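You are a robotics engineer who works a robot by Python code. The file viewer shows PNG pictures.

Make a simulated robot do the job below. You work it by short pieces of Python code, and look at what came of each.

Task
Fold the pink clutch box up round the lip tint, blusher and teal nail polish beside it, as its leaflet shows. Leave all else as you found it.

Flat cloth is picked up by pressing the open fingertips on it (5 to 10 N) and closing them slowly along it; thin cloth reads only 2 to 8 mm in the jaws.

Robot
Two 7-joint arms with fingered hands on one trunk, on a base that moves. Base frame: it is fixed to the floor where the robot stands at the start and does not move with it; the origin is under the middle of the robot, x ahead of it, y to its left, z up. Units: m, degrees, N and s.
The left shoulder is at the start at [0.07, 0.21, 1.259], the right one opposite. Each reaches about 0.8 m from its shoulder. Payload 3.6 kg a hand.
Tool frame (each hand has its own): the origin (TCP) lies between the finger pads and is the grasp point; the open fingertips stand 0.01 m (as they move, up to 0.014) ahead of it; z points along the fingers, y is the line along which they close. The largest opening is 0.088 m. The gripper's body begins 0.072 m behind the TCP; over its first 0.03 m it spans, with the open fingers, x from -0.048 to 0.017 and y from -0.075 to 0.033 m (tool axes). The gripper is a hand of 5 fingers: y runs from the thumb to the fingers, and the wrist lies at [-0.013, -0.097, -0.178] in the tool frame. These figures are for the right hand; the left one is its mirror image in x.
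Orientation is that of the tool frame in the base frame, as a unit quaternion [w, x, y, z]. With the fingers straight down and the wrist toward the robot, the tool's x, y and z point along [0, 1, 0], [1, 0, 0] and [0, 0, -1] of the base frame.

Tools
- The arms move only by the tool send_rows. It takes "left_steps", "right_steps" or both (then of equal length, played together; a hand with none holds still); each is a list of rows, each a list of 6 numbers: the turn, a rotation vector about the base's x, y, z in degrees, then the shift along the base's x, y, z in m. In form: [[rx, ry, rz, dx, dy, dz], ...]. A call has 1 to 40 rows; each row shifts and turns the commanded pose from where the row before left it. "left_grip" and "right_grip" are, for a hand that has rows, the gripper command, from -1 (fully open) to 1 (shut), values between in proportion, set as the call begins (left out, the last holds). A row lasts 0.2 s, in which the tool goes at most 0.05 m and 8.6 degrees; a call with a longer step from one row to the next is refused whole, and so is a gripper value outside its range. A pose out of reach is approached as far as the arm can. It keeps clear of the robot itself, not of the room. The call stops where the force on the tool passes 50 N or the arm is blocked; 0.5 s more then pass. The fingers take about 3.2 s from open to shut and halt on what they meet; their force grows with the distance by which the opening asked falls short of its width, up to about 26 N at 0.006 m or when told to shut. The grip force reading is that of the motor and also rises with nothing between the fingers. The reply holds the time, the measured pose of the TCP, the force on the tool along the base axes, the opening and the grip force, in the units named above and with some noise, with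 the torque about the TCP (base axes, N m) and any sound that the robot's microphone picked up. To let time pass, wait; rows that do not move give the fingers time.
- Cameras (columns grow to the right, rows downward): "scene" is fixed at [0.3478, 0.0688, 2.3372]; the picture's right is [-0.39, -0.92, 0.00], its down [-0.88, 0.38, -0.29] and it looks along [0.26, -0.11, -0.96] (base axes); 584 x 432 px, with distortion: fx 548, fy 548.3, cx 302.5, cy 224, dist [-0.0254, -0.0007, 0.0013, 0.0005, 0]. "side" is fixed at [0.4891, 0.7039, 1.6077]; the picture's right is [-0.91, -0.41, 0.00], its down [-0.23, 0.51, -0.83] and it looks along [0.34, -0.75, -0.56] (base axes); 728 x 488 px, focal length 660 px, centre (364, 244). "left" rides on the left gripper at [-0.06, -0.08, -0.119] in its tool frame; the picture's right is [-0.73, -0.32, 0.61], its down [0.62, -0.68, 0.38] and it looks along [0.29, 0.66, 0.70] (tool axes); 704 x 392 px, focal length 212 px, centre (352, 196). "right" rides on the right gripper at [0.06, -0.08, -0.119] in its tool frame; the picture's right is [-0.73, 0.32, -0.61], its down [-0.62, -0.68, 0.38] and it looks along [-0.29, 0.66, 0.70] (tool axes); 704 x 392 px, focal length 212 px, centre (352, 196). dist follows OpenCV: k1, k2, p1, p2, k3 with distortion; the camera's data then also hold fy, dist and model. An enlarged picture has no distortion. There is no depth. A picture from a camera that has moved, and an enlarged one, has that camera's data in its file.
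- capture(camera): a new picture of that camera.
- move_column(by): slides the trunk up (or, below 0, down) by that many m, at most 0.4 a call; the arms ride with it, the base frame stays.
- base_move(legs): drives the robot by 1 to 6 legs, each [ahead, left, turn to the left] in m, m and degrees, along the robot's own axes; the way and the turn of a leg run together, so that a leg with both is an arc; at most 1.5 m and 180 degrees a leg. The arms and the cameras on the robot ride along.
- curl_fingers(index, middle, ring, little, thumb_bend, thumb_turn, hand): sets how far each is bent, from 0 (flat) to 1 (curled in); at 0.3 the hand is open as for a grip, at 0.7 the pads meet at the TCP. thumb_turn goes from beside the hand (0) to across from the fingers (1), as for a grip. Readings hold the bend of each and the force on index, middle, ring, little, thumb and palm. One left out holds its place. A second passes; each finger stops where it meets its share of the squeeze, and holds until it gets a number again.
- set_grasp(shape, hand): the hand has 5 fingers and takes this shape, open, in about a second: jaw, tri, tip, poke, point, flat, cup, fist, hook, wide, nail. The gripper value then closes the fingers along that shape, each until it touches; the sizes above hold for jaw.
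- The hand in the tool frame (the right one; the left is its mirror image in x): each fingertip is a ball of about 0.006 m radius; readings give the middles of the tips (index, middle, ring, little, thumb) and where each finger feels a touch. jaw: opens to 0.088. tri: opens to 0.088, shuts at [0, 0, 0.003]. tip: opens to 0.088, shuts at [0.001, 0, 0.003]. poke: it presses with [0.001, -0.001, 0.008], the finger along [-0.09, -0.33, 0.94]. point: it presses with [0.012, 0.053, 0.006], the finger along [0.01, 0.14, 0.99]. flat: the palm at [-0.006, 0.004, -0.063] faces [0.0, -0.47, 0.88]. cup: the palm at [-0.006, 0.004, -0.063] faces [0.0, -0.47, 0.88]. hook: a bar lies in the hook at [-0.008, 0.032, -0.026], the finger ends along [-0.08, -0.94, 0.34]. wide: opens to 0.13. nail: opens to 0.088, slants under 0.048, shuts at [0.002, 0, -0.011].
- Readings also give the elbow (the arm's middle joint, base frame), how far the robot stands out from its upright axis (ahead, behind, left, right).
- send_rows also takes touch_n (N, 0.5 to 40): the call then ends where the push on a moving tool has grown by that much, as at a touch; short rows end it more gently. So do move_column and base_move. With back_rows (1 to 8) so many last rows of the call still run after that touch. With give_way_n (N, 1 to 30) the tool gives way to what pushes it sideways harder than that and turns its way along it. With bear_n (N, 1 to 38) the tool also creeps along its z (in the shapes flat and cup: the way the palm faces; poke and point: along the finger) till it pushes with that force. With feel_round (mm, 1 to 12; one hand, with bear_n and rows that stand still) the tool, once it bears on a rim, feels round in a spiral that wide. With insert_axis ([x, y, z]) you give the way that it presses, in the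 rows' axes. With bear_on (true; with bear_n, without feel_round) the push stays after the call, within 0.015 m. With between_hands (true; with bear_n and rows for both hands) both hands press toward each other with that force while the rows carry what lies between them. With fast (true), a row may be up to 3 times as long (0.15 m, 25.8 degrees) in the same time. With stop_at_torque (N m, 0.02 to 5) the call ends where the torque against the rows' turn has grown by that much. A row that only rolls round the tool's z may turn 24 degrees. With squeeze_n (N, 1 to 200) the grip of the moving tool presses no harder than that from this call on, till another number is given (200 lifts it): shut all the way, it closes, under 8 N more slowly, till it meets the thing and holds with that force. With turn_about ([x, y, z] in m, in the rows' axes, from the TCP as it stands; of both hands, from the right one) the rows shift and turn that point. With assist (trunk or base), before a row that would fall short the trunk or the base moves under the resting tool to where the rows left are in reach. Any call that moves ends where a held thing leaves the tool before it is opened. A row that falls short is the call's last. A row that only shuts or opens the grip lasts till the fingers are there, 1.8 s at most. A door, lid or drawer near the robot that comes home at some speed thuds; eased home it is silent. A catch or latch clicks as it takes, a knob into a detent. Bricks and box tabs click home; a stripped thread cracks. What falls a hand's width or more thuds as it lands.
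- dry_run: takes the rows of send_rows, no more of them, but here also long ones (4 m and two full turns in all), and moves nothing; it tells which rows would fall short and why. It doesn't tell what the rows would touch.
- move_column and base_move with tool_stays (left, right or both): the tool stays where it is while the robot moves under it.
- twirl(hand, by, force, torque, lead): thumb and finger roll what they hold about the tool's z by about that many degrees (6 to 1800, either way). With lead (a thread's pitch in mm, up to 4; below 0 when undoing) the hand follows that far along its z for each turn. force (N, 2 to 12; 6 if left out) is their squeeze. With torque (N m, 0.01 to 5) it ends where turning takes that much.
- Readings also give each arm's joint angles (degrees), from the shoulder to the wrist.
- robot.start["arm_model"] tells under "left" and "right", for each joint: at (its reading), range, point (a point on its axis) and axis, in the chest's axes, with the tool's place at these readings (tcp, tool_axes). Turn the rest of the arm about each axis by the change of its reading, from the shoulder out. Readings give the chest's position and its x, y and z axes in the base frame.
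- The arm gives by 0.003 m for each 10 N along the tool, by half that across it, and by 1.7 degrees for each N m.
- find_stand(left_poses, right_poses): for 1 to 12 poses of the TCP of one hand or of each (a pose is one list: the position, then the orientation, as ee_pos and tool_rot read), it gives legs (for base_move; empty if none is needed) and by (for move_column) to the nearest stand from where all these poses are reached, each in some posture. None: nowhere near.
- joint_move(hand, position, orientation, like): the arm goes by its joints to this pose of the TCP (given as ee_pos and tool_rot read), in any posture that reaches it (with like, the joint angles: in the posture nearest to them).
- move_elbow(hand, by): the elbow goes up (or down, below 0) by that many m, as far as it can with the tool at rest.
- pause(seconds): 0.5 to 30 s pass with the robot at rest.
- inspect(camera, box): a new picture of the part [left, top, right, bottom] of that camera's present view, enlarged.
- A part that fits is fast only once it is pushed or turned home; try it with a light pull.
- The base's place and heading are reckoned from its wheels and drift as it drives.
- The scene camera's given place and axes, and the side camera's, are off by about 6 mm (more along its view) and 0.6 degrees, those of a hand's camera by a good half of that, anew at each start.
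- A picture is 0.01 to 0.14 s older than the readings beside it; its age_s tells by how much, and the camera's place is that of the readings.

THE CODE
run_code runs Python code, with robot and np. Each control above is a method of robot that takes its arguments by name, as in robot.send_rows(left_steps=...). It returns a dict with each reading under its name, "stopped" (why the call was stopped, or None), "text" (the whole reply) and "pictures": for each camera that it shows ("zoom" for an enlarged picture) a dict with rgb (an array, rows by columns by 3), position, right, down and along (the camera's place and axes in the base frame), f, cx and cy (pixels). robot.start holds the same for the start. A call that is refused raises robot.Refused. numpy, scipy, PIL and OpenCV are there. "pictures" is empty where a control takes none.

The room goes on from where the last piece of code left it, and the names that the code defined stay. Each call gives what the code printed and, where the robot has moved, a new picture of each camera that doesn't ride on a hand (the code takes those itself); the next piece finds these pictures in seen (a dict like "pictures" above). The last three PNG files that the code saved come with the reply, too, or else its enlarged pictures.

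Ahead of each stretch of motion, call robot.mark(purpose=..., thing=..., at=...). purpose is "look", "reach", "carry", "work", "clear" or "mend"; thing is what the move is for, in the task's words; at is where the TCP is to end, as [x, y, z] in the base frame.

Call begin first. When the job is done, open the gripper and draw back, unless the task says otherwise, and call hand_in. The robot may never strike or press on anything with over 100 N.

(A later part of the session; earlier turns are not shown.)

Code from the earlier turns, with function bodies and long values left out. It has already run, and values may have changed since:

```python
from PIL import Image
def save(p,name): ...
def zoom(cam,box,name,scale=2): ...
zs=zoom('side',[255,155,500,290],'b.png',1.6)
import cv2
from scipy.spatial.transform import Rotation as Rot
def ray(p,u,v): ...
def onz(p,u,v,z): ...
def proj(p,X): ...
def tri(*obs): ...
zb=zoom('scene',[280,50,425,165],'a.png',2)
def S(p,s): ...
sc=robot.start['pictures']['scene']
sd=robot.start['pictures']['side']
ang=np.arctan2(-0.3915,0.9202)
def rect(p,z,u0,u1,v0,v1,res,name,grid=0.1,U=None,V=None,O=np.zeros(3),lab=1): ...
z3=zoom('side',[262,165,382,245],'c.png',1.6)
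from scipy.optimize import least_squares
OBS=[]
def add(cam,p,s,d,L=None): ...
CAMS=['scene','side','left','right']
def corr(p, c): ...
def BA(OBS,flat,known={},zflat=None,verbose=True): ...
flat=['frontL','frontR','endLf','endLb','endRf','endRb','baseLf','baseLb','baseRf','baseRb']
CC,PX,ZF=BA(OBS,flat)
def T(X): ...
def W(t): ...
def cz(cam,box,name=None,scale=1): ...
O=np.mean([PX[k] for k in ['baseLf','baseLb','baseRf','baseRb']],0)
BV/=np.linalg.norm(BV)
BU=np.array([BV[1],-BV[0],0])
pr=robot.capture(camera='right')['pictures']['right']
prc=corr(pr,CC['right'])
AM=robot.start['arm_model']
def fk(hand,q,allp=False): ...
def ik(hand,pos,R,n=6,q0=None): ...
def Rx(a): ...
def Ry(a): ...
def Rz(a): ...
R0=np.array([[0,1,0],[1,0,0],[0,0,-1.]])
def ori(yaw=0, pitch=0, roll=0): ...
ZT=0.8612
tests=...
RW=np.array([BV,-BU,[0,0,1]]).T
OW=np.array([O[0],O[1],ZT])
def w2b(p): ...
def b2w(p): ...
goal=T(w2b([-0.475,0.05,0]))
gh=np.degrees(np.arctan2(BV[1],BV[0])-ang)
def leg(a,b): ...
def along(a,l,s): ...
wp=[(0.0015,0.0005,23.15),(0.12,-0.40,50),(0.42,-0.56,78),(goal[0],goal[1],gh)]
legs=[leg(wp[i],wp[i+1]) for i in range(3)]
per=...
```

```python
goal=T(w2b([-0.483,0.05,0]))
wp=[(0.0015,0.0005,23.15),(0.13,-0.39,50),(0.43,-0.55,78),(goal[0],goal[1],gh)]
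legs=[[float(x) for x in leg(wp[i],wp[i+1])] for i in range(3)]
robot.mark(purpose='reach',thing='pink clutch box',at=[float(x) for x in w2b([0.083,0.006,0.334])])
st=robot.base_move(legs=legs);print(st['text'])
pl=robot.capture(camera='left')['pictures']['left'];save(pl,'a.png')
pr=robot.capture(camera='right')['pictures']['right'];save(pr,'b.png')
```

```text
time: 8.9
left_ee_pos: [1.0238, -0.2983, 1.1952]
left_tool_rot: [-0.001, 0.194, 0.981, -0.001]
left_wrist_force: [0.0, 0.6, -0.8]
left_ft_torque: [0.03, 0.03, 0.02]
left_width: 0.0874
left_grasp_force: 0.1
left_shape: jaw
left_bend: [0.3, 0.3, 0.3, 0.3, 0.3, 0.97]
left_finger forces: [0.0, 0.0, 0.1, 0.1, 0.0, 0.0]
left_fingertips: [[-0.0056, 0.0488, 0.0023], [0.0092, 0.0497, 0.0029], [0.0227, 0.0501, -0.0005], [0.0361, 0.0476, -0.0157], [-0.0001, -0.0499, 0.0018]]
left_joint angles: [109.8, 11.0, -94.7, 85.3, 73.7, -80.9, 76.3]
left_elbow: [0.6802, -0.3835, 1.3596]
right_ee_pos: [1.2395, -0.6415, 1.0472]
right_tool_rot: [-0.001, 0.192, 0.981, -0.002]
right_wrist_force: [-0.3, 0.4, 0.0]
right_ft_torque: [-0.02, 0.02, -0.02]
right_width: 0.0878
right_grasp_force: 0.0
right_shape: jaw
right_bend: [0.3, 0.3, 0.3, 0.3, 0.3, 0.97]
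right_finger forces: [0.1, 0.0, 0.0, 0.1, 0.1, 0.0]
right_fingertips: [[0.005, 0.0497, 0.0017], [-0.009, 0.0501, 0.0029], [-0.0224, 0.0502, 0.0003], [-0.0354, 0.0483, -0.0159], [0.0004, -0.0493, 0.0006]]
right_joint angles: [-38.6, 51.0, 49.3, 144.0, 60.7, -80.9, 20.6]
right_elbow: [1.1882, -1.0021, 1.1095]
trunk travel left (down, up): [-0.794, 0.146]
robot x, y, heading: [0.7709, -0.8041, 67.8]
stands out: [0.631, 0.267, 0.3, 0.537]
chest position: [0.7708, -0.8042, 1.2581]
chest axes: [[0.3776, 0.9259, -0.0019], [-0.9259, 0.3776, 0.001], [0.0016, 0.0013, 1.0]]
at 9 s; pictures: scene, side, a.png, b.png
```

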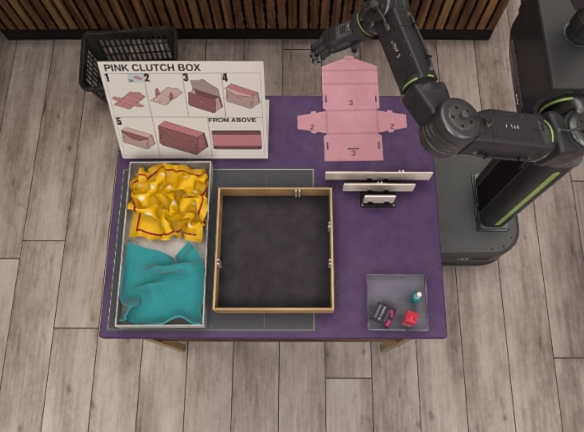

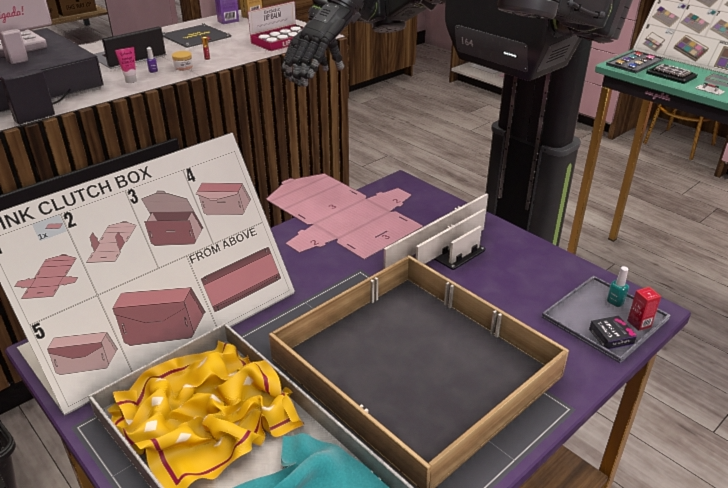

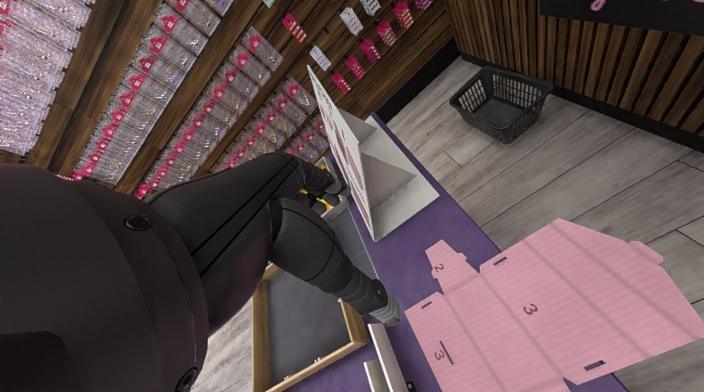

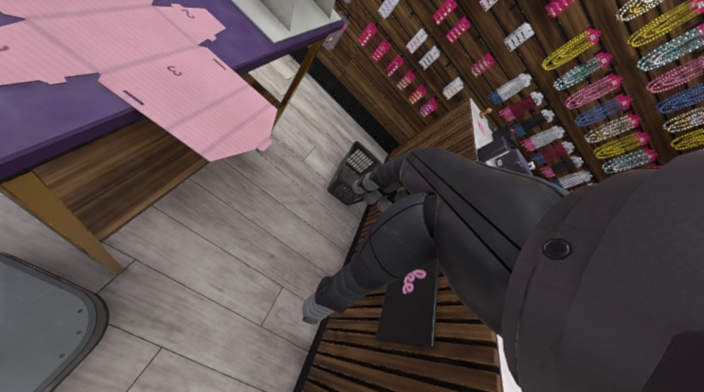

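```python
from scipy.ndimage import map_coordinates, gaussian_filter
DR=np.zeros(3) # drift: work-frame x,y,yaw(rad) applied to odometry poses
def o2w(p,D=None):
    D=DR if D is None else D
    return b2w(p)@Rz(np.degrees(D[2])).T+np.array([D[0],D[1],0])
def oR(D=None):
    D=DR if D is None else D
    return Rz(np.degrees(D[2]))@RW.T
def w2o(p): return w2b((np.asarray(p,float)-[DR[0],DR[1],0])@Rz(np.degrees(DR[2])))
def wcam(raw,cam,C=None,D=None):
    q=corr(raw,(CC if C is None else C)[cam])
    d=np.zeros(3) if cam in('scene','side') or raw.get('pre') else D
    q['position']=o2w(q['position'],d)
    for k in('right','down','along'): q[k]=oR(d)@q[k]
    q['raw']=raw;q['cam']=cam;return q
def shot(cam,box=None):
    raw=robot.capture(camera=cam)['pictures'][cam] if box is None else robot.inspect(camera=cam,box=[int(round(b)) for b in box])['pictures']['zoom']
    return wcam(raw,cam)
SZ={'scene':(584,432),'side':(728,488),'left':(704,392),'right':(704,392)}
def look(cam,pts,mar=6):
    p=shot(cam);uv=proj(p,np.array(pts,float));lo=uv.min(0)-mar;hi=uv.max(0)+mar
    lo=np.clip(lo,0,np.array(SZ[cam])-20);hi=np.clip(hi,lo+20,SZ[cam]);return shot(cam,[*lo,*hi])
TH=0.0015
def panels(s):
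    # s: x,y,yaw,far,near,front,back,top,flap,tongue ; gives name:(origin,R(ex=along hinge,ey=outward,ez=inner normal),outline,holes)
    G=Rz(s['yaw']);o=np.array([s['x'],s['y'],TH/2]);out={}
    out['base']=(o,G,[(-.075,-.038),(.075,-.038),(.075,.038),(-.075,.038)],[])
    h=[(.0365,0),(.0313,.030),(.037,.033),(.035,.045),(.028,.048),(.021,.087)];end=h+[(-a,b) for a,b in h[::-1]]
    rc=lambda a,b,c,d:[(a,c),(b,c),(b,d),(a,d)]
    sl=[rc(.073,.077,.0275,.0513),rc(-.077,-.073,.0275,.0513)]
    wall=lambda L:[(.074,0),(.085,.008),(.085,L),(-.085,L),(-.085,.008),(-.074,0)]
    out['far']=(o+G@[.075,0,0],G@Rz(-90)@Rx(s['far']),end,[])
    out['near']=(o+G@[-.075,0,0],G@Rz(90)@Rx(s['near']),end,[])
    out['front']=(o+G@[0,.038,0],G@Rx(s['front']),wall(.0875),sl+[rc(-.0175,.0175,.0475,.0515)])
    ob=o+G@[0,-.038,0];Rb=G@Rz(180)@Rx(s['back']);out['back']=(ob,Rb,wall(.0895),sl)
    ot=ob+Rb@[0,.0895,0];Rt=Rb@Rx(s['top']);out['top']=(ot,Rt,rc(-.085,.085,0,.047),[])
    of=ot+Rt@[0,.047,0];Rf=Rt@Rx(s['flap']);out['flap']=(of,Rf,[(.085,0),(.085,.014),(.022,.0403),(-.022,.0403),(-.085,.014),(-.085,0)],[])
    og=of+Rf@[0,.0403,0];Rg=Rf@Rx(s['tongue']);out['tongue']=(og,Rg,[(.016,0),(.016,.0057),(.012,.0107),(-.012,.0107),(-.016,.0057),(-.016,0)],[])
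    return out
def pp(s,name,pts,z=0):
    o,R,_,_=panels(s)[name];pts=np.array(pts,float);return o+np.c_[pts.reshape(-1,2),np.full(pts.size//2,z)]@R.T
BS=dict(x=0,y=0,yaw=0,far=0,near=0,front=0,back=0,top=0,flap=0,tongue=0)
def draw(p,name,s=None,scale=1.6,pts=None,only=None):
    im=cv2.resize(np.asarray(p['rgb']).astype(np.uint8),None,fx=scale,fy=scale,interpolation=cv2.INTER_CUBIC)
    if s is not None:
        for n,(o,R,ol,hs) in panels(s).items():
            if only and n not in only: continue
            for poly in [ol]+hs:
                uv=(proj(p,pp(s,n,poly))+.5)*scale-.5
                cv2.polylines(im,[np.round(uv*16).clip(-1e6,1e6).astype(np.int32)],True,(0,255,0),1,cv2.LINE_AA,4)
    if pts is not None:
        for uv in (proj(p,np.array(pts,float).reshape(-1,3))+.5)*scale-.5: cv2.circle(im,tuple(int(x) for x in np.round(uv)),3,(255,255,0),-1)
    Image.fromarray(im).save(name)
L1=shot('left',[395,205,704,392]);R1=shot('right',[0,0,300,170])
draw(L1,'a.png',BS);draw(R1,'b.png',BS)
```

```text
at 9 s; pictures: a.png, b.png
```

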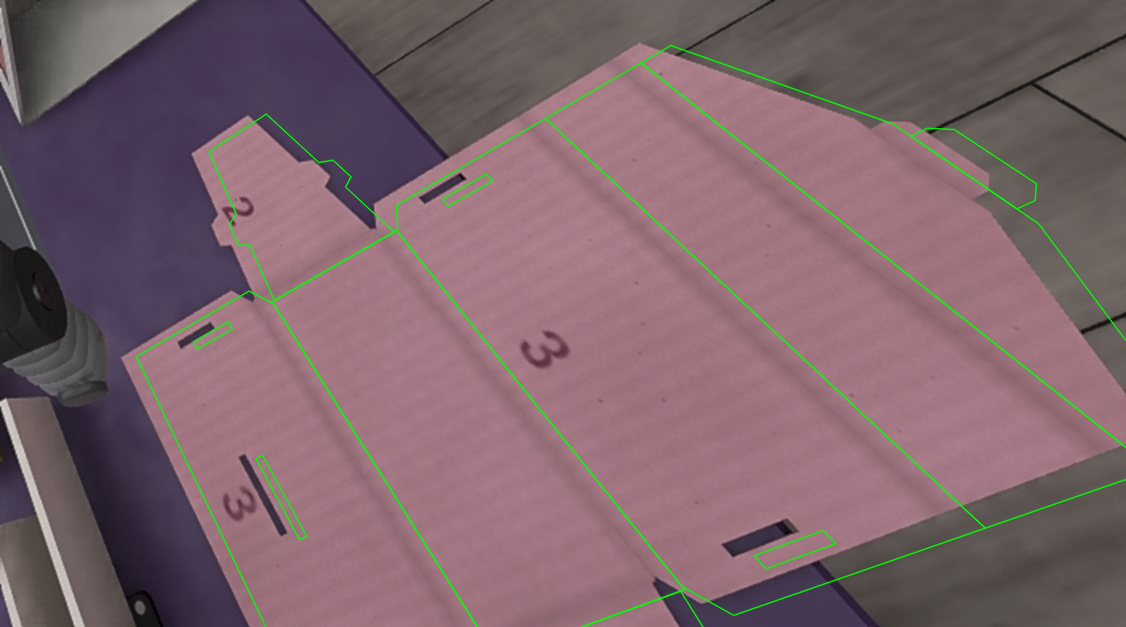

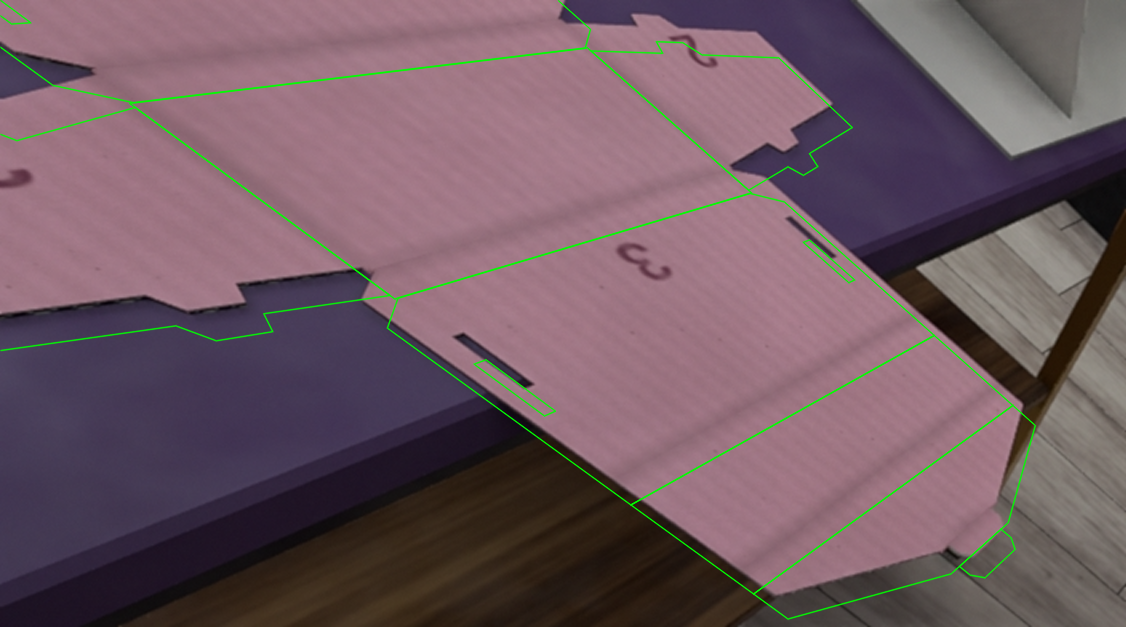

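```python
for o in OBS: o[2]['pre']=True
add('left',L1['raw'],1.6,{'endLf':(191.5,154),'endLb':(247.5,115.5),'frontL':(121,357),'flapL':(639,43),'bwL':(374.5,203.5),'fwL':(231,290.5),'bwR':(702,603),'sbR1':(722,545),'sbL1':(418,196)})
add('right',R1['raw'],1.6,{'endLf':(757,32),'endLb':(832,103),'flapL':(1022,404),'flapR':(775,595),'bwR':(362,299),'bwL':(767,178),'sbR1':(464,333),'sbL1':(791,216)})
add('scene',zb,2,{'bwL':(359.5,443),'bwR':(788,437.5),'fwL':(366,652),'sbR1':(754.5,393),'sbL1':(378,398)})
add('side',z3,1.6,{'bwL':(441,575),'bwR':(1009,302),'flapL':(44,331),'flapR':(603,88),'sbL1':(414,525),'sbR1':(914,287)})
def BA2(OBS,flat,known={},zflat=None):
    names=sorted({o[0] for o in OBS}); X0=[]
    for n in names: X0.append(known[n][0] if n in known else tri(*[(wcam(o[2],o[1]),)+o[3:] for o in OBS if o[0]==n])[0])
    idx={n:i for i,n in enumerate(names)}
    sig=np.array([[.004,.004,.007]+[np.radians(.4)]*3]*2+[[.0022,.0022,.0035]+[np.radians(.25)]*3]*2)
    groups={}
    for o in OBS: groups.setdefault(id(o[2]),[]).append(o)
    def f(x):
        C=x[:24].reshape(4,6);zf=x[24];D=x[25:28];X=x[28:].reshape(-1,3);res=[];Cd=dict(zip(CAMS,C))
        for g in groups.values():
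            q=wcam(g[0][2],g[0][1],Cd,D)
            res+=list(((proj(q,X[[idx[o[0]] for o in g]])-np.array([o[3:] for o in g]))/0.8).ravel())
        res+=list((C/sig).ravel())
        for n in flat: res.append((X[idx[n],2]-zf)/0.0003)
        if zflat is not None: res.append((zf-zflat)/0.0003)
        return np.array(res)
    s=least_squares(f,np.r_[np.ravel([CC[c] for c in CAMS]),0.0015,DR,np.ravel(X0)],loss='soft_l1',f_scale=2,x_scale=0.001)
    C=s.x[:24].reshape(4,6);X=s.x[28:].reshape(-1,3)
    print('rms',np.sqrt(np.mean(s.fun[:2*len(OBS)]**2))*0.8,'zf',s.x[24],'D',s.x[25:28]);print(np.c_[C[:,:3]*1000,np.degrees(C[:,3:])])
    return dict(zip(CAMS,C)),{n:X[idx[n]] for n in names},s.x[24],s.x[25:28]
CC,PW,zf,DR=BA2(OBS,flat+['bwL','bwR','fwL'])
for n,X in PW.items(): print(n,X)
```

```text
rms 0.6705258631049485 zf 0.0015332851511544378 D [-0.0048 -0.0102 -0.0079]
[[-0.7789 -1.1526  8.3823  0.245   0.1202 -0.019 ]
 [-0.0318 -0.552  -6.2074 -0.1239  0.1848 -0.1508]
 [-1.3912 -1.2979 -2.7544  0.3322 -0.1164 -0.1876]
 [-1.3374  1.8932  1.7175  0.3446  0.2469  0.0228]]
baseLb [ 0.0749 -0.0399  0.0015]
baseLf [0.0743 0.0358 0.0016]
baseRb [-0.0764 -0.0399  0.0015]
baseRf [-0.077   0.0356  0.0015]
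bl1 [-0.0467  0.5355  0.025 ]
bl2 [-0.092   0.5603  0.0253]
bl3 [-0.0675  0.6055  0.0256]
bl4 [-0.0222  0.5805  0.0243]
bwL [ 0.0844 -0.0483  0.0014]
bwR [-0.0862 -0.0487  0.0013]
cap [-0.1432  0.5298  0.0806]
d1L [0.0851 0.1799 0.0535]
d1R [-0.2131  0.1855  0.0538]
d2L [0.0354 0.2157 0.0533]
d2R [-0.1624  0.2198  0.0538]
d3L [-0.0213  0.2518  0.0536]
d3R [-0.105   0.2534  0.0535]
endLb [ 0.1613 -0.0226  0.0015]
endLf [0.1608 0.0193 0.0016]
endRb [-0.1632 -0.0233  0.0016]
endRf [-0.163   0.0188  0.0015]
flapL [ 0.0844 -0.1911  0.0014]
flapR [-0.0856 -0.1915  0.0013]
frontL [0.0836 0.1235 0.0017]
frontR [-0.0861  0.1229  0.0016]
fwL [0.0845 0.0431 0.0016]
lt1 [-0.1134  0.5683  0.0714]
lt2 [-0.1392  0.5785  0.0716]
lt3 [-0.1294  0.6041  0.0713]
lt4 [-0.1036  0.5938  0.0709]
lt4b [-0.1039  0.5945  0.0063]
sbL1 [ 0.0762 -0.0676  0.0016]
sbR1 [-0.0744 -0.0685  0.0014]
scrL [-0.0188  0.261   0.0057]
scrR [-0.107   0.2629  0.0061]
slotL [0.0162 0.0854 0.0019]
slotR [-0.0184  0.0859  0.0016]
at 9 s; pictures: none, as the robot has not moved
```

```python
from scipy.spatial.transform import Slerp
from scipy.interpolate import CubicSpline, PchipInterpolator
BS.update(x=-0.001,y=-0.0021,yaw=0.1)
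def pose(h,s=None):
    s=st if s is None else s
    q=s[h+'_tool_rot'];return o2w(s[h+'_ee_pos']),oR()@Rot.from_quat([q[1],q[2],q[3],q[0]]).as_matrix()
def tips(h,s=None):
    s=st if s is None else s
    p,R=pose(h,s);return p+np.array(s[h+'_fingertips'])@R.T
def ypr(R):
    a=Rot.from_matrix(R@R0.T).as_euler('ZXY',degrees=True);return np.round([a[0],-a[2],a[1]],1)
def mark(purpose,thing,at): robot.mark(purpose=purpose,thing=thing,at=[round(float(x),4) for x in w2o(at)])
def rep(hs=('left','right'),tp=True):
    print('t',st['time'],'stopped:',st['stopped'],[ (k,st[k]) for k in st if 'sound' in k or 'heard' in k])
    extra=[l for l in st['text'].split('\n') if not l.startswith(('left_','right_','time','trunk','robot x','stands','chest'))]
    if extra: print(extra)
    for h in hs:
        p,R=pose(h);print(h,p,ypr(R),'F',np.round(oR()@st[h+'_wrist_force'],1),'w',st[h+'_width'],'g',st[h+'_grasp_force'],'ff',st[h+'_finger forces'],'q',np.round(st[h+'_joint angles']),[(k,st[k]) for k in st if k.startswith(h) and ('touch' in k or 'mean' in k)])
        if tp: print('  tips',np.round(tips(h)*1000,1).tolist())
mark('reach','pink clutch box',[0.14,0,0.03])
st=robot.set_grasp(shape='flat',hand='right')
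st=robot.set_grasp(shape='nail',hand='left');print(st['text'])
rep()
draw(look('side',tips('left'),35),'a.png');draw(shot('right'),'b.png');draw(shot('left'),'c.png',BS)
```

```text
time: 10.7
left_ee_pos: [1.0246, -0.299, 1.1951]
left_tool_rot: [-0.001, 0.194, 0.981, -0.001]
left_wrist_force: [-0.4, 0.0, 0.1]
left_ft_torque: [0.01, 0.01, 0.0]
left_width: 0.086
left_grasp_force: 0.0
left_shape: nail
left_bend: [0.31, 0.91, 0.93, 0.92, 0.33, 0.97]
left_finger forces: [0.1, 0.0, 0.1, 0.0, 0.0, 0.1]
left_fingertips: [[-0.0002, 0.0475, 0.002], [0.0071, -0.0038, -0.0384], [0.0211, -0.0065, -0.0439], [0.031, -0.0084, -0.047], [-0.0001, -0.0499, 0.0018]]
left_joint angles: [109.8, 11.0, -94.7, 85.3, 73.7, -80.9, 76.3]
left_elbow: [0.6839, -0.383, 1.3597]
right_ee_pos: [1.2399, -0.6419, 1.0477]
right_tool_rot: [-0.001, 0.192, 0.981, -0.002]
right_wrist_force: [0.0, 0.1, 0.0]
right_ft_torque: [0.0, 0.0, -0.02]
right_width: 0.0806
right_grasp_force: 0.0
right_shape: flat
right_bend: [0.02, 0.01, 0.0, 0.03, 0.7, 0.0]
right_finger forces: [0.0, 0.0, 0.0, 0.1, 0.0, 0.0]
right_fingertips: [[0.0097, 0.0793, -0.0192], [-0.0089, 0.0888, -0.0162], [-0.0281, 0.0815, -0.0205], [-0.0444, 0.061, -0.0278], [0.0344, 0.0481, -0.0407]]
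right_joint angles: [-38.6, 51.0, 49.3, 144.0, 60.7, -80.9, 20.5]
right_elbow: [1.1882, -1.0021, 1.1095]
trunk travel left (down, up): [-0.794, 0.146]
robot x, y, heading: [0.771, -0.8041, 67.8]
stands out: [0.623, 0.267, 0.299, 0.537]
chest position: [0.7709, -0.8044, 1.2587]
chest axes: [[0.3776, 0.9259, -0.0019], [-0.9259, 0.3776, 0.0014], [0.0021, 0.0013, 1.0]]
t 10.7 stopped: None []
left [ 0.0702 -0.0118  0.3339] [-0.7 -0.1  0.1] F [-0.1  0.4  0.1] w 0.086 g 0.0 ff [0.1, 0.0, 0.1, 0.0, 0.0, 0.1] q [110.  11. -95.  85.  74. -81.  76.] []
  tips [[117.6, -12.6, 331.8], [66.5, -4.7, 372.3], [64.0, 9.3, 377.8], [62.2, 19.2, 381.0], [20.3, -11.3, 332.2]]
right [-0.169  -0.3385  0.1865] [-0.5 -0.2  0.1] F [0.1 0.  0. ] w 0.0806 g 0.0 ff [0.0, 0.0, 0.0, 0.1, 0.0, 0.0] q [-39.  51.  49. 144.  61. -81.  20.] []
  tips [[-89.6, -329.5, 205.4], [-80.2, -348.1, 202.3], [-87.7, -367.3, 206.6], [-108.3, -383.4, 214.0], [-120.5, -304.5, 227.0]]
at 11 s; pictures: scene, side, a.png, b.png, c.png
```

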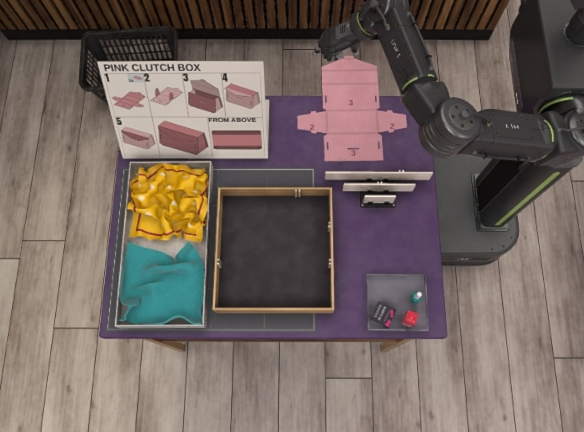

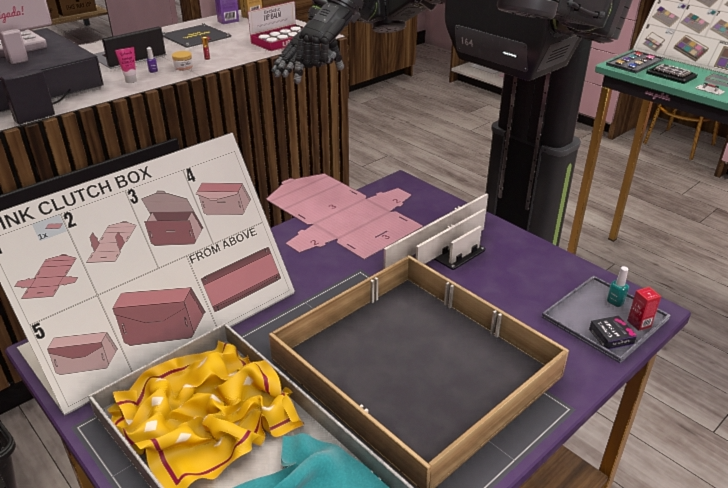

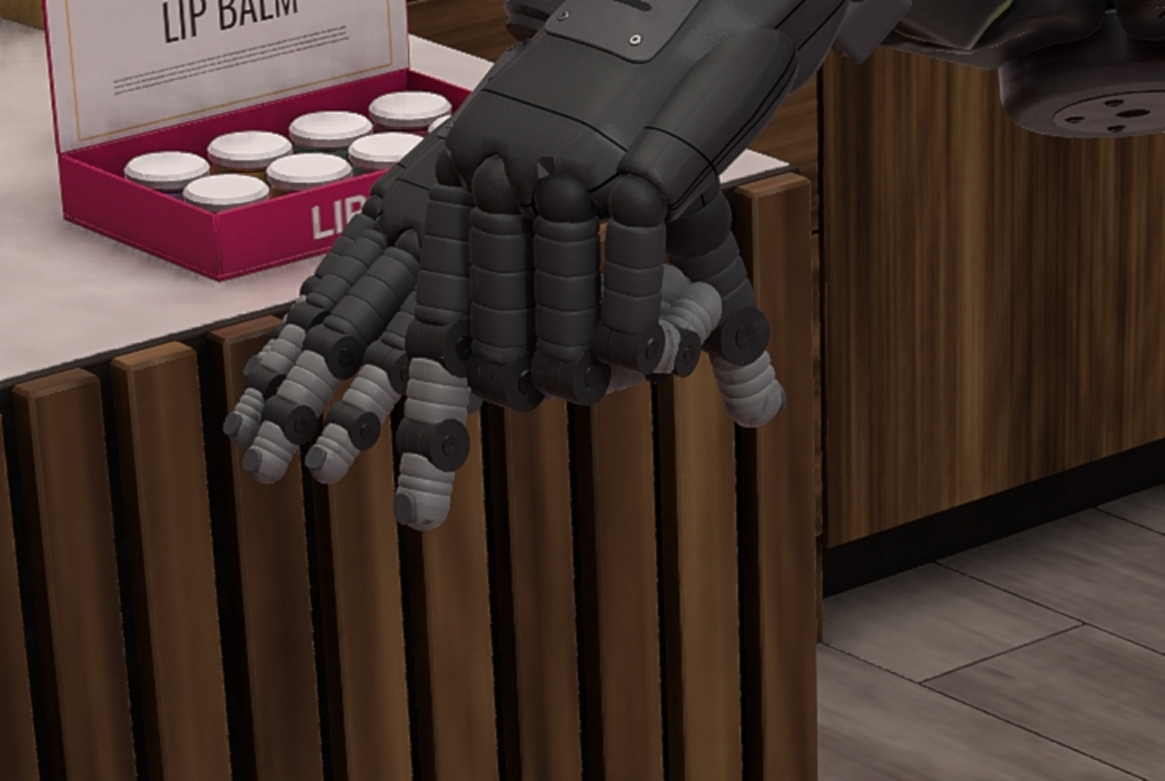

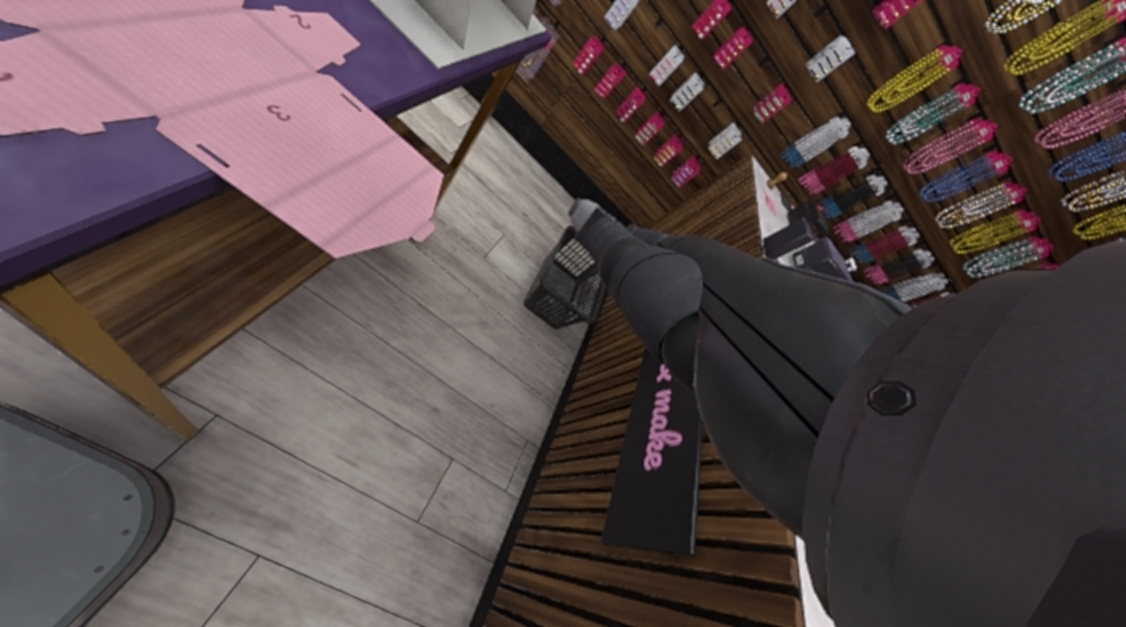

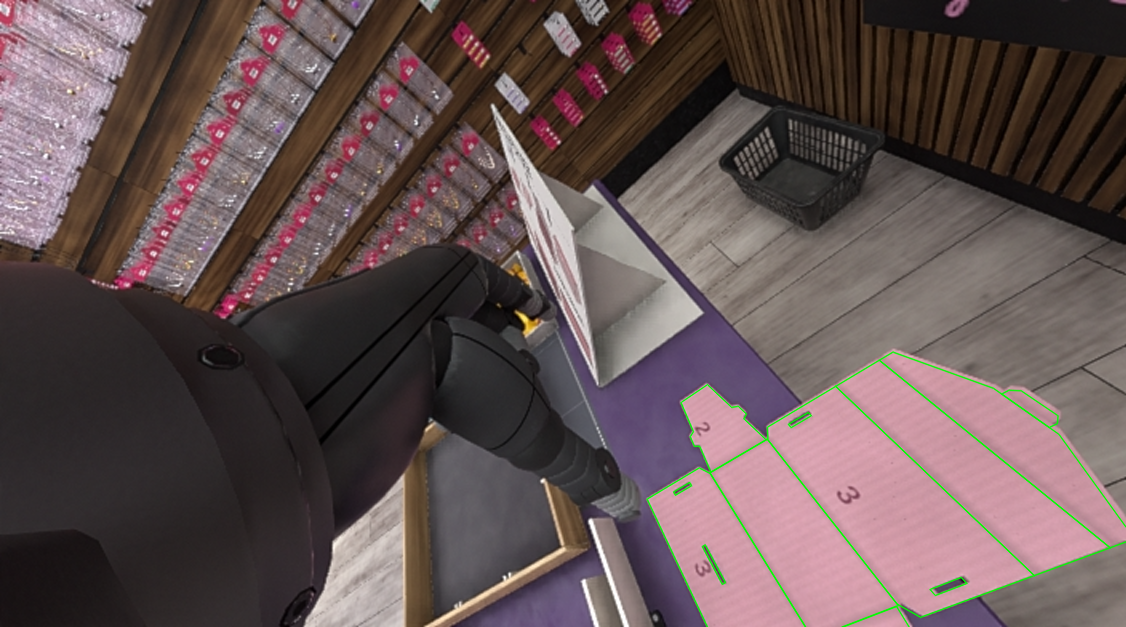

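```python
CMD={h:pose(h) for h in('left','right')}
def sync(h=None):
    for k in ([h] if h else ['left','right']): CMD[k]=pose(k)
def path(h,wps,n,ease=True,start=None):
    # wps: list of (pos,R); smooth path from the commanded pose
    L=[CMD[h] if start is None else start]+[(np.array(p,float),R) for p,R in wps]
    d=[0]+[max(np.linalg.norm(b[0]-a[0])/0.05,np.degrees(Rot.from_matrix(b[1]@a[1].T).magnitude())/8.6,1e-3) for a,b in zip(L,L[1:])]
    t=np.cumsum(d);t=t/t[-1];s=np.linspace(0,1,n+1)[1:]
    if ease: s=0.5*s+0.5*(3*s**2-2*s**3)
    s=np.clip(s,0,1)
    P_=PchipInterpolator(t,np.array([l[0] for l in L]))(s);R_=Slerp(t,Rot.from_matrix([l[1] for l in L]))(s).as_matrix()
    return list(zip(P_,R_))
def rows(h,ps):
    out=[];a=CMD[h];M=oR().T
    for b in ps:
        out.append([float(x) for x in np.r_[M@np.degrees(Rot.from_matrix(b[1]@a[1].T).as_rotvec()),M@(b[0]-a[0])]]);a=b
    return out
def play(left=None,right=None,dry=False,**kw):
    global st
    a={}
    if left is not None: a['left_steps']=rows('left',left)
    if right is not None: a['right_steps']=rows('right',right)
    if dry: print(robot.dry_run(**a)['text']);return
    st=robot.send_rows(**a,**kw)
    for h,ps in(('left',left),('right',right)):
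        if ps is not None:
            if st['stopped'] or 'bear_n' in kw or 'give_way_n' in kw: sync(h)
            else: CMD[h]=(np.array(ps[-1][0]),ps[-1][1])
def at(pt,off,R): return (np.array(pt,float)-R@np.array(off,float),R)
RMID=np.array(st['right_fingertips'][1])
Lp=path('left',[([0.143,0.0,0.035],ori(0,-8,0))],16)
Rp=path('right',[at([-0.03,-0.15,0.11],RMID,ori(50,8,0)),at([0.003,-0.02,0.022],RMID,ori(82,8,0))],16)
play(Lp,Rp,dry=True)
```

```text
every row is in reach
left fingertips at the last pose, as now bent (base frame): [[1.056, -0.183, 0.888], [1.032, -0.222, 0.935], [1.019, -0.219, 0.941], [1.009, -0.218, 0.945], [1.021, -0.273, 0.903]]
right fingertips at the last pose, as now bent (base frame): [[1.005, -0.386, 0.885], [1.006, -0.365, 0.884], [1.022, -0.352, 0.887], [1.049, -0.348, 0.892], [1.022, -0.425, 0.902]]
at 11 s; pictures: scene, side
```

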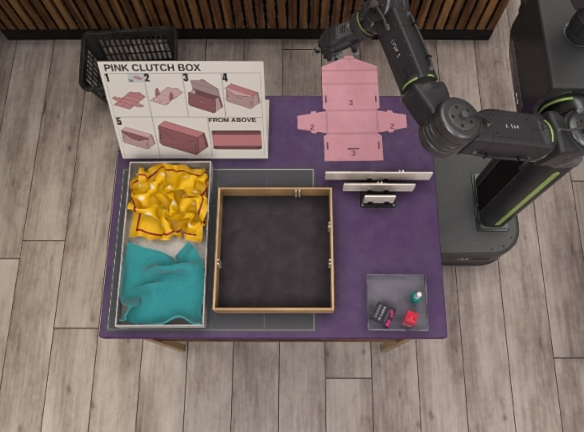

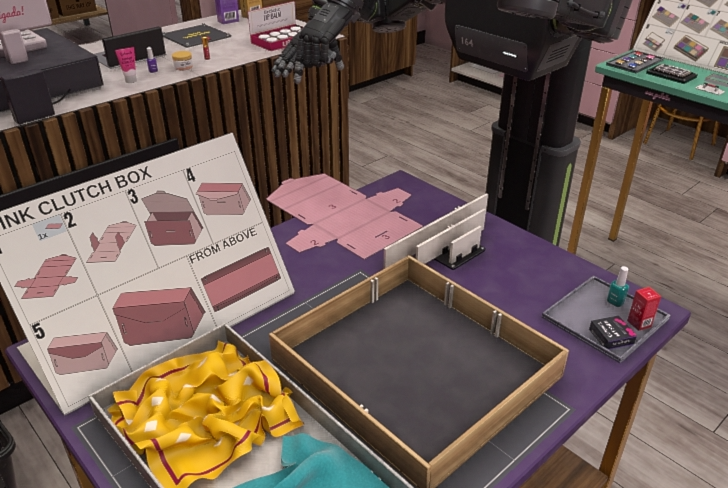

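```python
mark('reach','pink clutch box',Lp[-1][0])
play(Lp,Rp,left_grip=0.2);rep()
S1=look('side',[tips('left')[0],tips('left')[4],tips('right')[1]],25);draw(S1,'a.png',BS,pts=np.r_[tips('left'),tips('right')])
L2=look('left',[tips('left')[0],tips('left')[4],[0.075,-0.04,0],[0.162,-0.03,0]],25);draw(L2,'b.png',BS,pts=tips('left')[[0,4]])
R2=shot('right');draw(R2,'c.png',BS,pts=np.r_[tips('left'),tips('right')])
```

```text
t 15.4 stopped: None []
["left joints allow a turn about the tool's z of: [50.0, -30.0]", "right joints allow a turn about the tool's z of: [100.0, -90.0]"]
left [0.1438 0.0034 0.0343] [ 0.2 -8.1  0.1] F [ 0.5 -0.  -1. ] w 0.0351 g 0.1 ff [0.0, 0.0, 0.1, 0.0, 0.0, 0.0] q [  78.   -2. -107.   47.   64.  -54.   64.] []
  tips [[168.9, 2.7, 40.5], [146.6, 10.4, 73.2], [144.5, 24.0, 80.0], [144.6, 34.3, 88.2], [121.2, 1.7, 48.1]]
right [-0.0179 -0.1018 -0.006 ] [82.   8.4  0.3] F [1.  0.1 0.9] w 0.0806 g 0.0 ff [0.1, 0.0, 0.1, 0.0, 0.1, 0.0] q [ 28.  38. -40.  88.  85. -64. -63.] []
  tips [[-16.9, -24.8, 26.0], [2.9, -18.4, 22.9], [20.8, -28.8, 26.0], [36.0, -49.0, 33.6], [-46.0, -56.9, 39.3]]
at 15 s; pictures: scene, side, a.png, b.png, c.png
```

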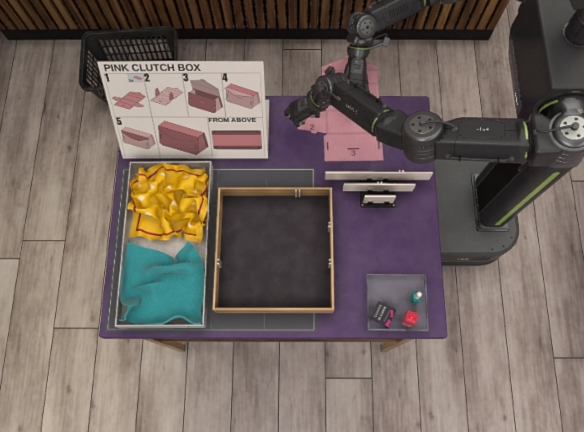

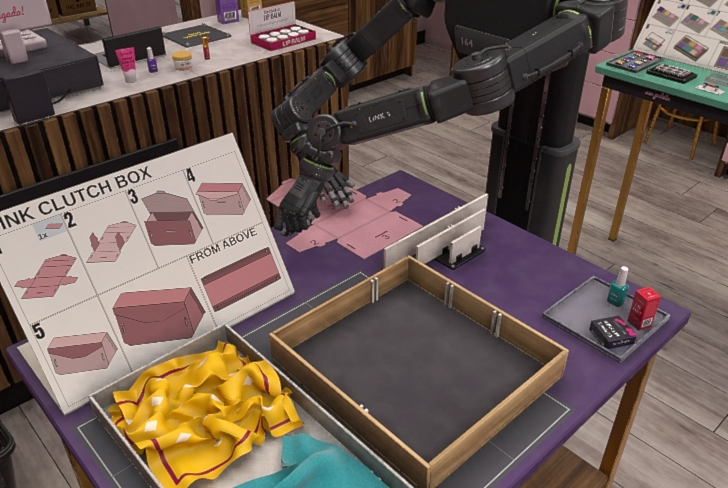

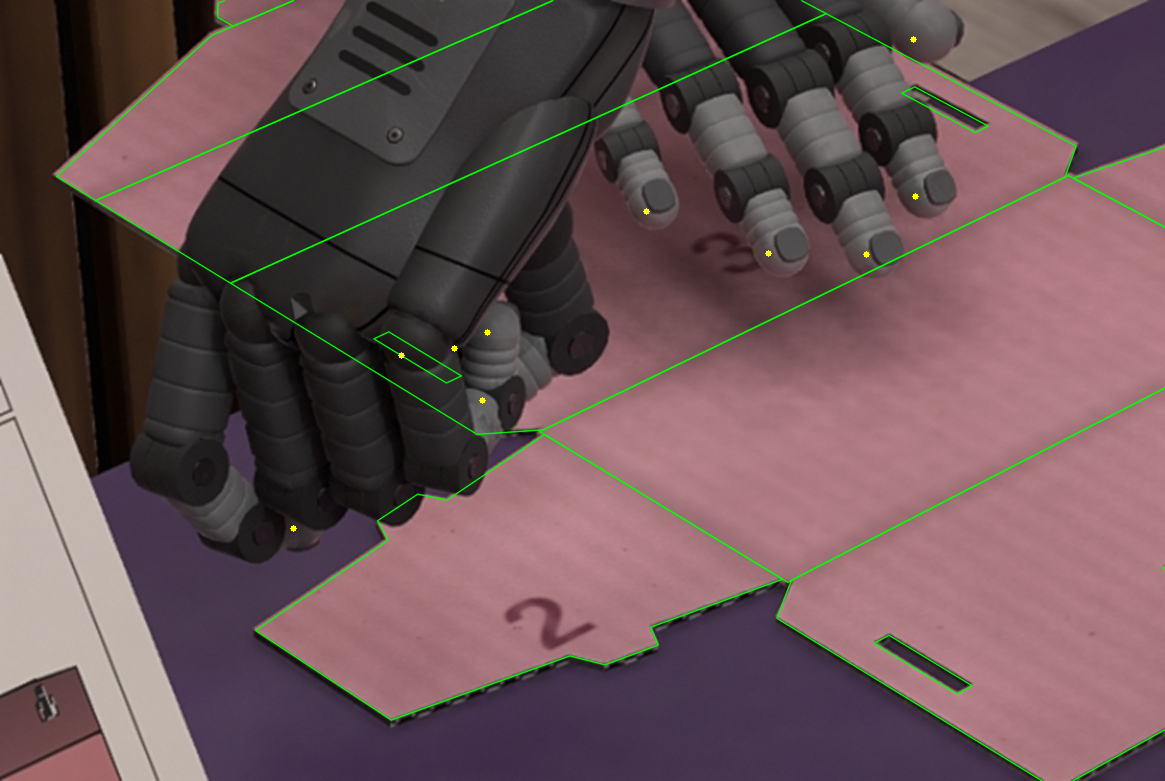

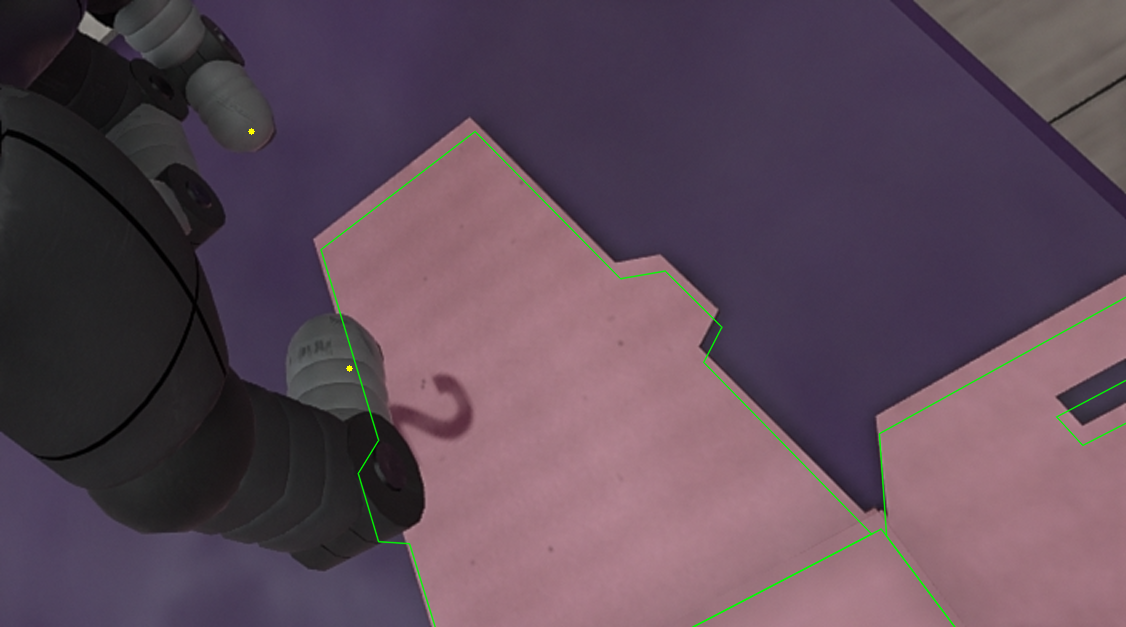

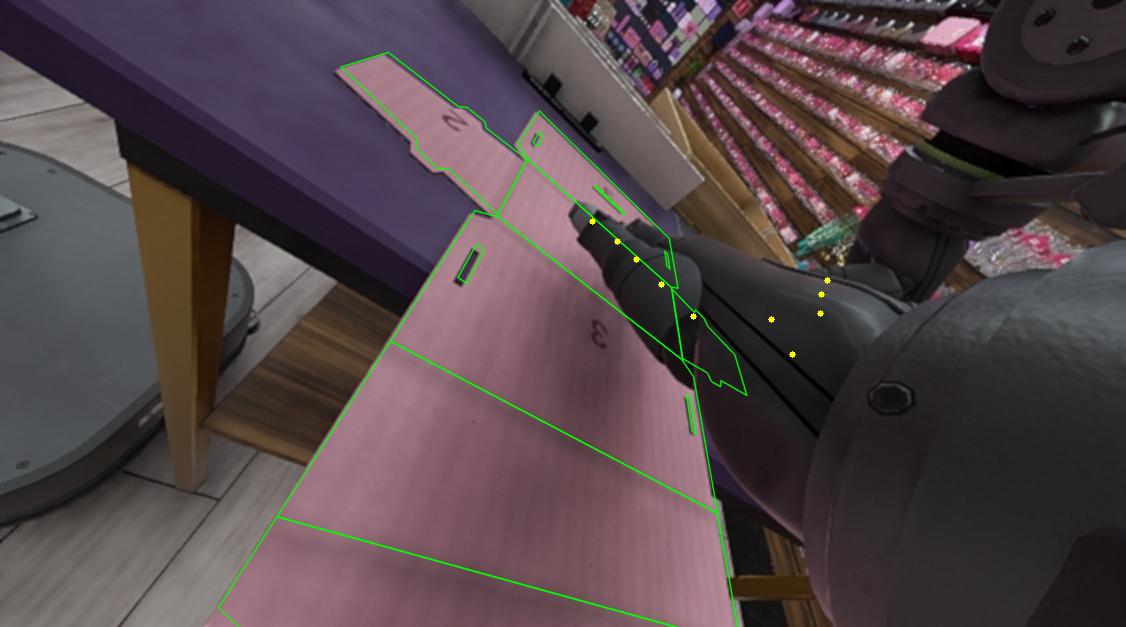

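```python
OFF={'left':np.zeros(3),'right':np.zeros(3)}
def pose(h,s=None):
    s=st if s is None else s
    q=s[h+'_tool_rot'];return o2w(s[h+'_ee_pos'])+OFF[h],oR()@Rot.from_quat([q[1],q[2],q[3],q[0]]).as_matrix()
def shot(cam,box=None):
    raw=robot.capture(camera=cam)['pictures'][cam] if box is None else robot.inspect(camera=cam,box=[int(round(b)) for b in box])['pictures']['zoom']
    q=wcam(raw,cam)
    if cam in OFF: q['position']=q['position']+OFF[cam]
    return q
def ispink(c):
    r,g,b=c[...,0],c[...,1],c[...,2];return (r>1.22*g)&(r>1.1*b)&(b>0.98*g)&(r>50)
def samples(s,only=None,step=0.003):
    out=[]
    for n,(o,R,ol,hs) in panels(s).items():
        if n=='base' or (only and n not in only): continue
        for k,poly in enumerate([ol]+hs):
            poly=np.array(poly);ar=np.sum(poly[:,0]*np.roll(poly[:,1],-1)-poly[:,1]*np.roll(poly[:,0],-1))
            for a,b in zip(poly,np.roll(poly,-1,0)):
                if a[1]==0 and b[1]==0: continue
                L=np.linalg.norm(b-a);t=(b-a)/L;nn=np.array([t[1],-t[0]])*np.sign(ar)*(1 if k==0 else -1)
                for f in np.arange(0.0015,L-0.001,step): out.append((n,a+t*f,nn))
    return out
def edges(p,s,only=None,rng=12,anyedge=False):
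    im=np.asarray(p['rgb']).astype(float);im=np.stack([gaussian_filter(im[...,k],0.7) for k in range(3)],-1);PN=panels(s);out=[]
    ts=np.arange(-rng-3,rng+3.01,0.25)
    for n,xy,nn in samples(s,only):
        o,R=PN[n][:2];z=TH/2*np.sign((p['position']-o)@R[:,2]);X=o+R@[*xy,z]
        if (X-p['position'])@p['along']<0.02: continue
        uv=proj(p,X);tg=proj(p,X+R@[-nn[1],nn[0],0]*np.array(1e-3))-uv;no=proj(p,X+R@[*nn,0]*np.array(1e-3))-uv
        nv=np.array([tg[1],-tg[0]]);nv/=np.linalg.norm(nv);nv*=np.sign(nv@no)
        Q=uv+ts[:,None]*nv
        if Q.min()<0 or Q[:,0].max()>im.shape[1]-1 or Q[:,1].max()>im.shape[0]-1: continue
        c=np.stack([map_coordinates(im[...,k],[Q[:,1],Q[:,0]],order=1) for k in range(3)],-1)
        g=-np.gradient(gaussian_filter(c[:,0],2))*4;pk=ispink(c);ok=np.zeros(len(ts),bool);ok[10:-10]=pk[:-20]&(anyedge|~pk[20:])
        g=np.where(ok,np.abs(g) if anyedge==2 else g,0);i=g.argmax()
        if g[i]>5 and g[i-1]>0 and g[i+1]>0: out.append((n,np.r_[xy,z],Q[i],nv))
    return out
def fit(pics,s,free,only=None,rngs=(12,5,3),shift=False,anyedge=False,verbose=True):
    s=dict(s);sc_=np.array([1e-3 if k in 'xy' else 1 for k in free]);sh=np.zeros((len(pics),3))
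    hand=[i for i,p in enumerate(pics) if shift and p['cam'] in OFF]
    for rng in rngs:
        E=[edges(dict(p,position=p['position']+d),s,only,rng,anyedge) for p,d in zip(pics,sh)]
        def f(x):
            t=dict(s);t.update(zip(free,x[:len(free)]*sc_));PN=panels(t);res=[];d=np.zeros((len(pics),3));d[hand]=x[len(free):].reshape(-1,3)*1e-3
            for p,e,dd in zip(pics,E,d):
                if not e: continue
                X=np.array([PN[n][0]+PN[n][1]@l for n,l,_,_ in e])-dd
                res+=list(np.sum((proj(p,X)-np.array([k[2] for k in e]))*np.array([k[3] for k in e]),1))
            return np.r_[res,x[len(free):]*0.1]
        r=least_squares(f,np.r_[[s[k] for k in free]/sc_ if free else [],sh[hand].ravel()*1e3],loss='cauchy',f_scale=max(rng/5,0.6))
        s.update(zip(free,r.x[:len(free)]*sc_));sh[hand]=r.x[len(free):].reshape(-1,3)*1e-3
    if verbose: print('n',[len(e) for e in E],'med',np.median(np.abs(r.fun)).round(2),{k:round(float(s[k]),4) for k in free},'shift',sh[hand])
    return s,sh
BS,_=fit([wcam(zb,'scene'),wcam(zs,'side'),S1],BS,['x','y','yaw'])
_,sh=fit([L2,R2],BS,[],rngs=(16,8,4,3),shift=True)
OFF['left']+=sh[0];OFF['right']+=sh[1];sync()
S1=look('side',[tips('left')[0],tips('left')[4],tips('right')[1]],25);draw(S1,'a.png',BS,pts=np.r_[tips('left'),tips('right')])
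draw(look('left',[tips('left')[0]],25),'b.png')
```

```text
n [498, 415, 201] med 0.46 {'x': -0.0007, 'y': -0.0022, 'yaw': 0.1111} shift []
n [78, 253] med 0.26 {} shift [[-0.0018  0.0012 -0.0017]
 [ 0.0011  0.0033  0.0017]]
at 15 s; pictures: a.png, b.png
```

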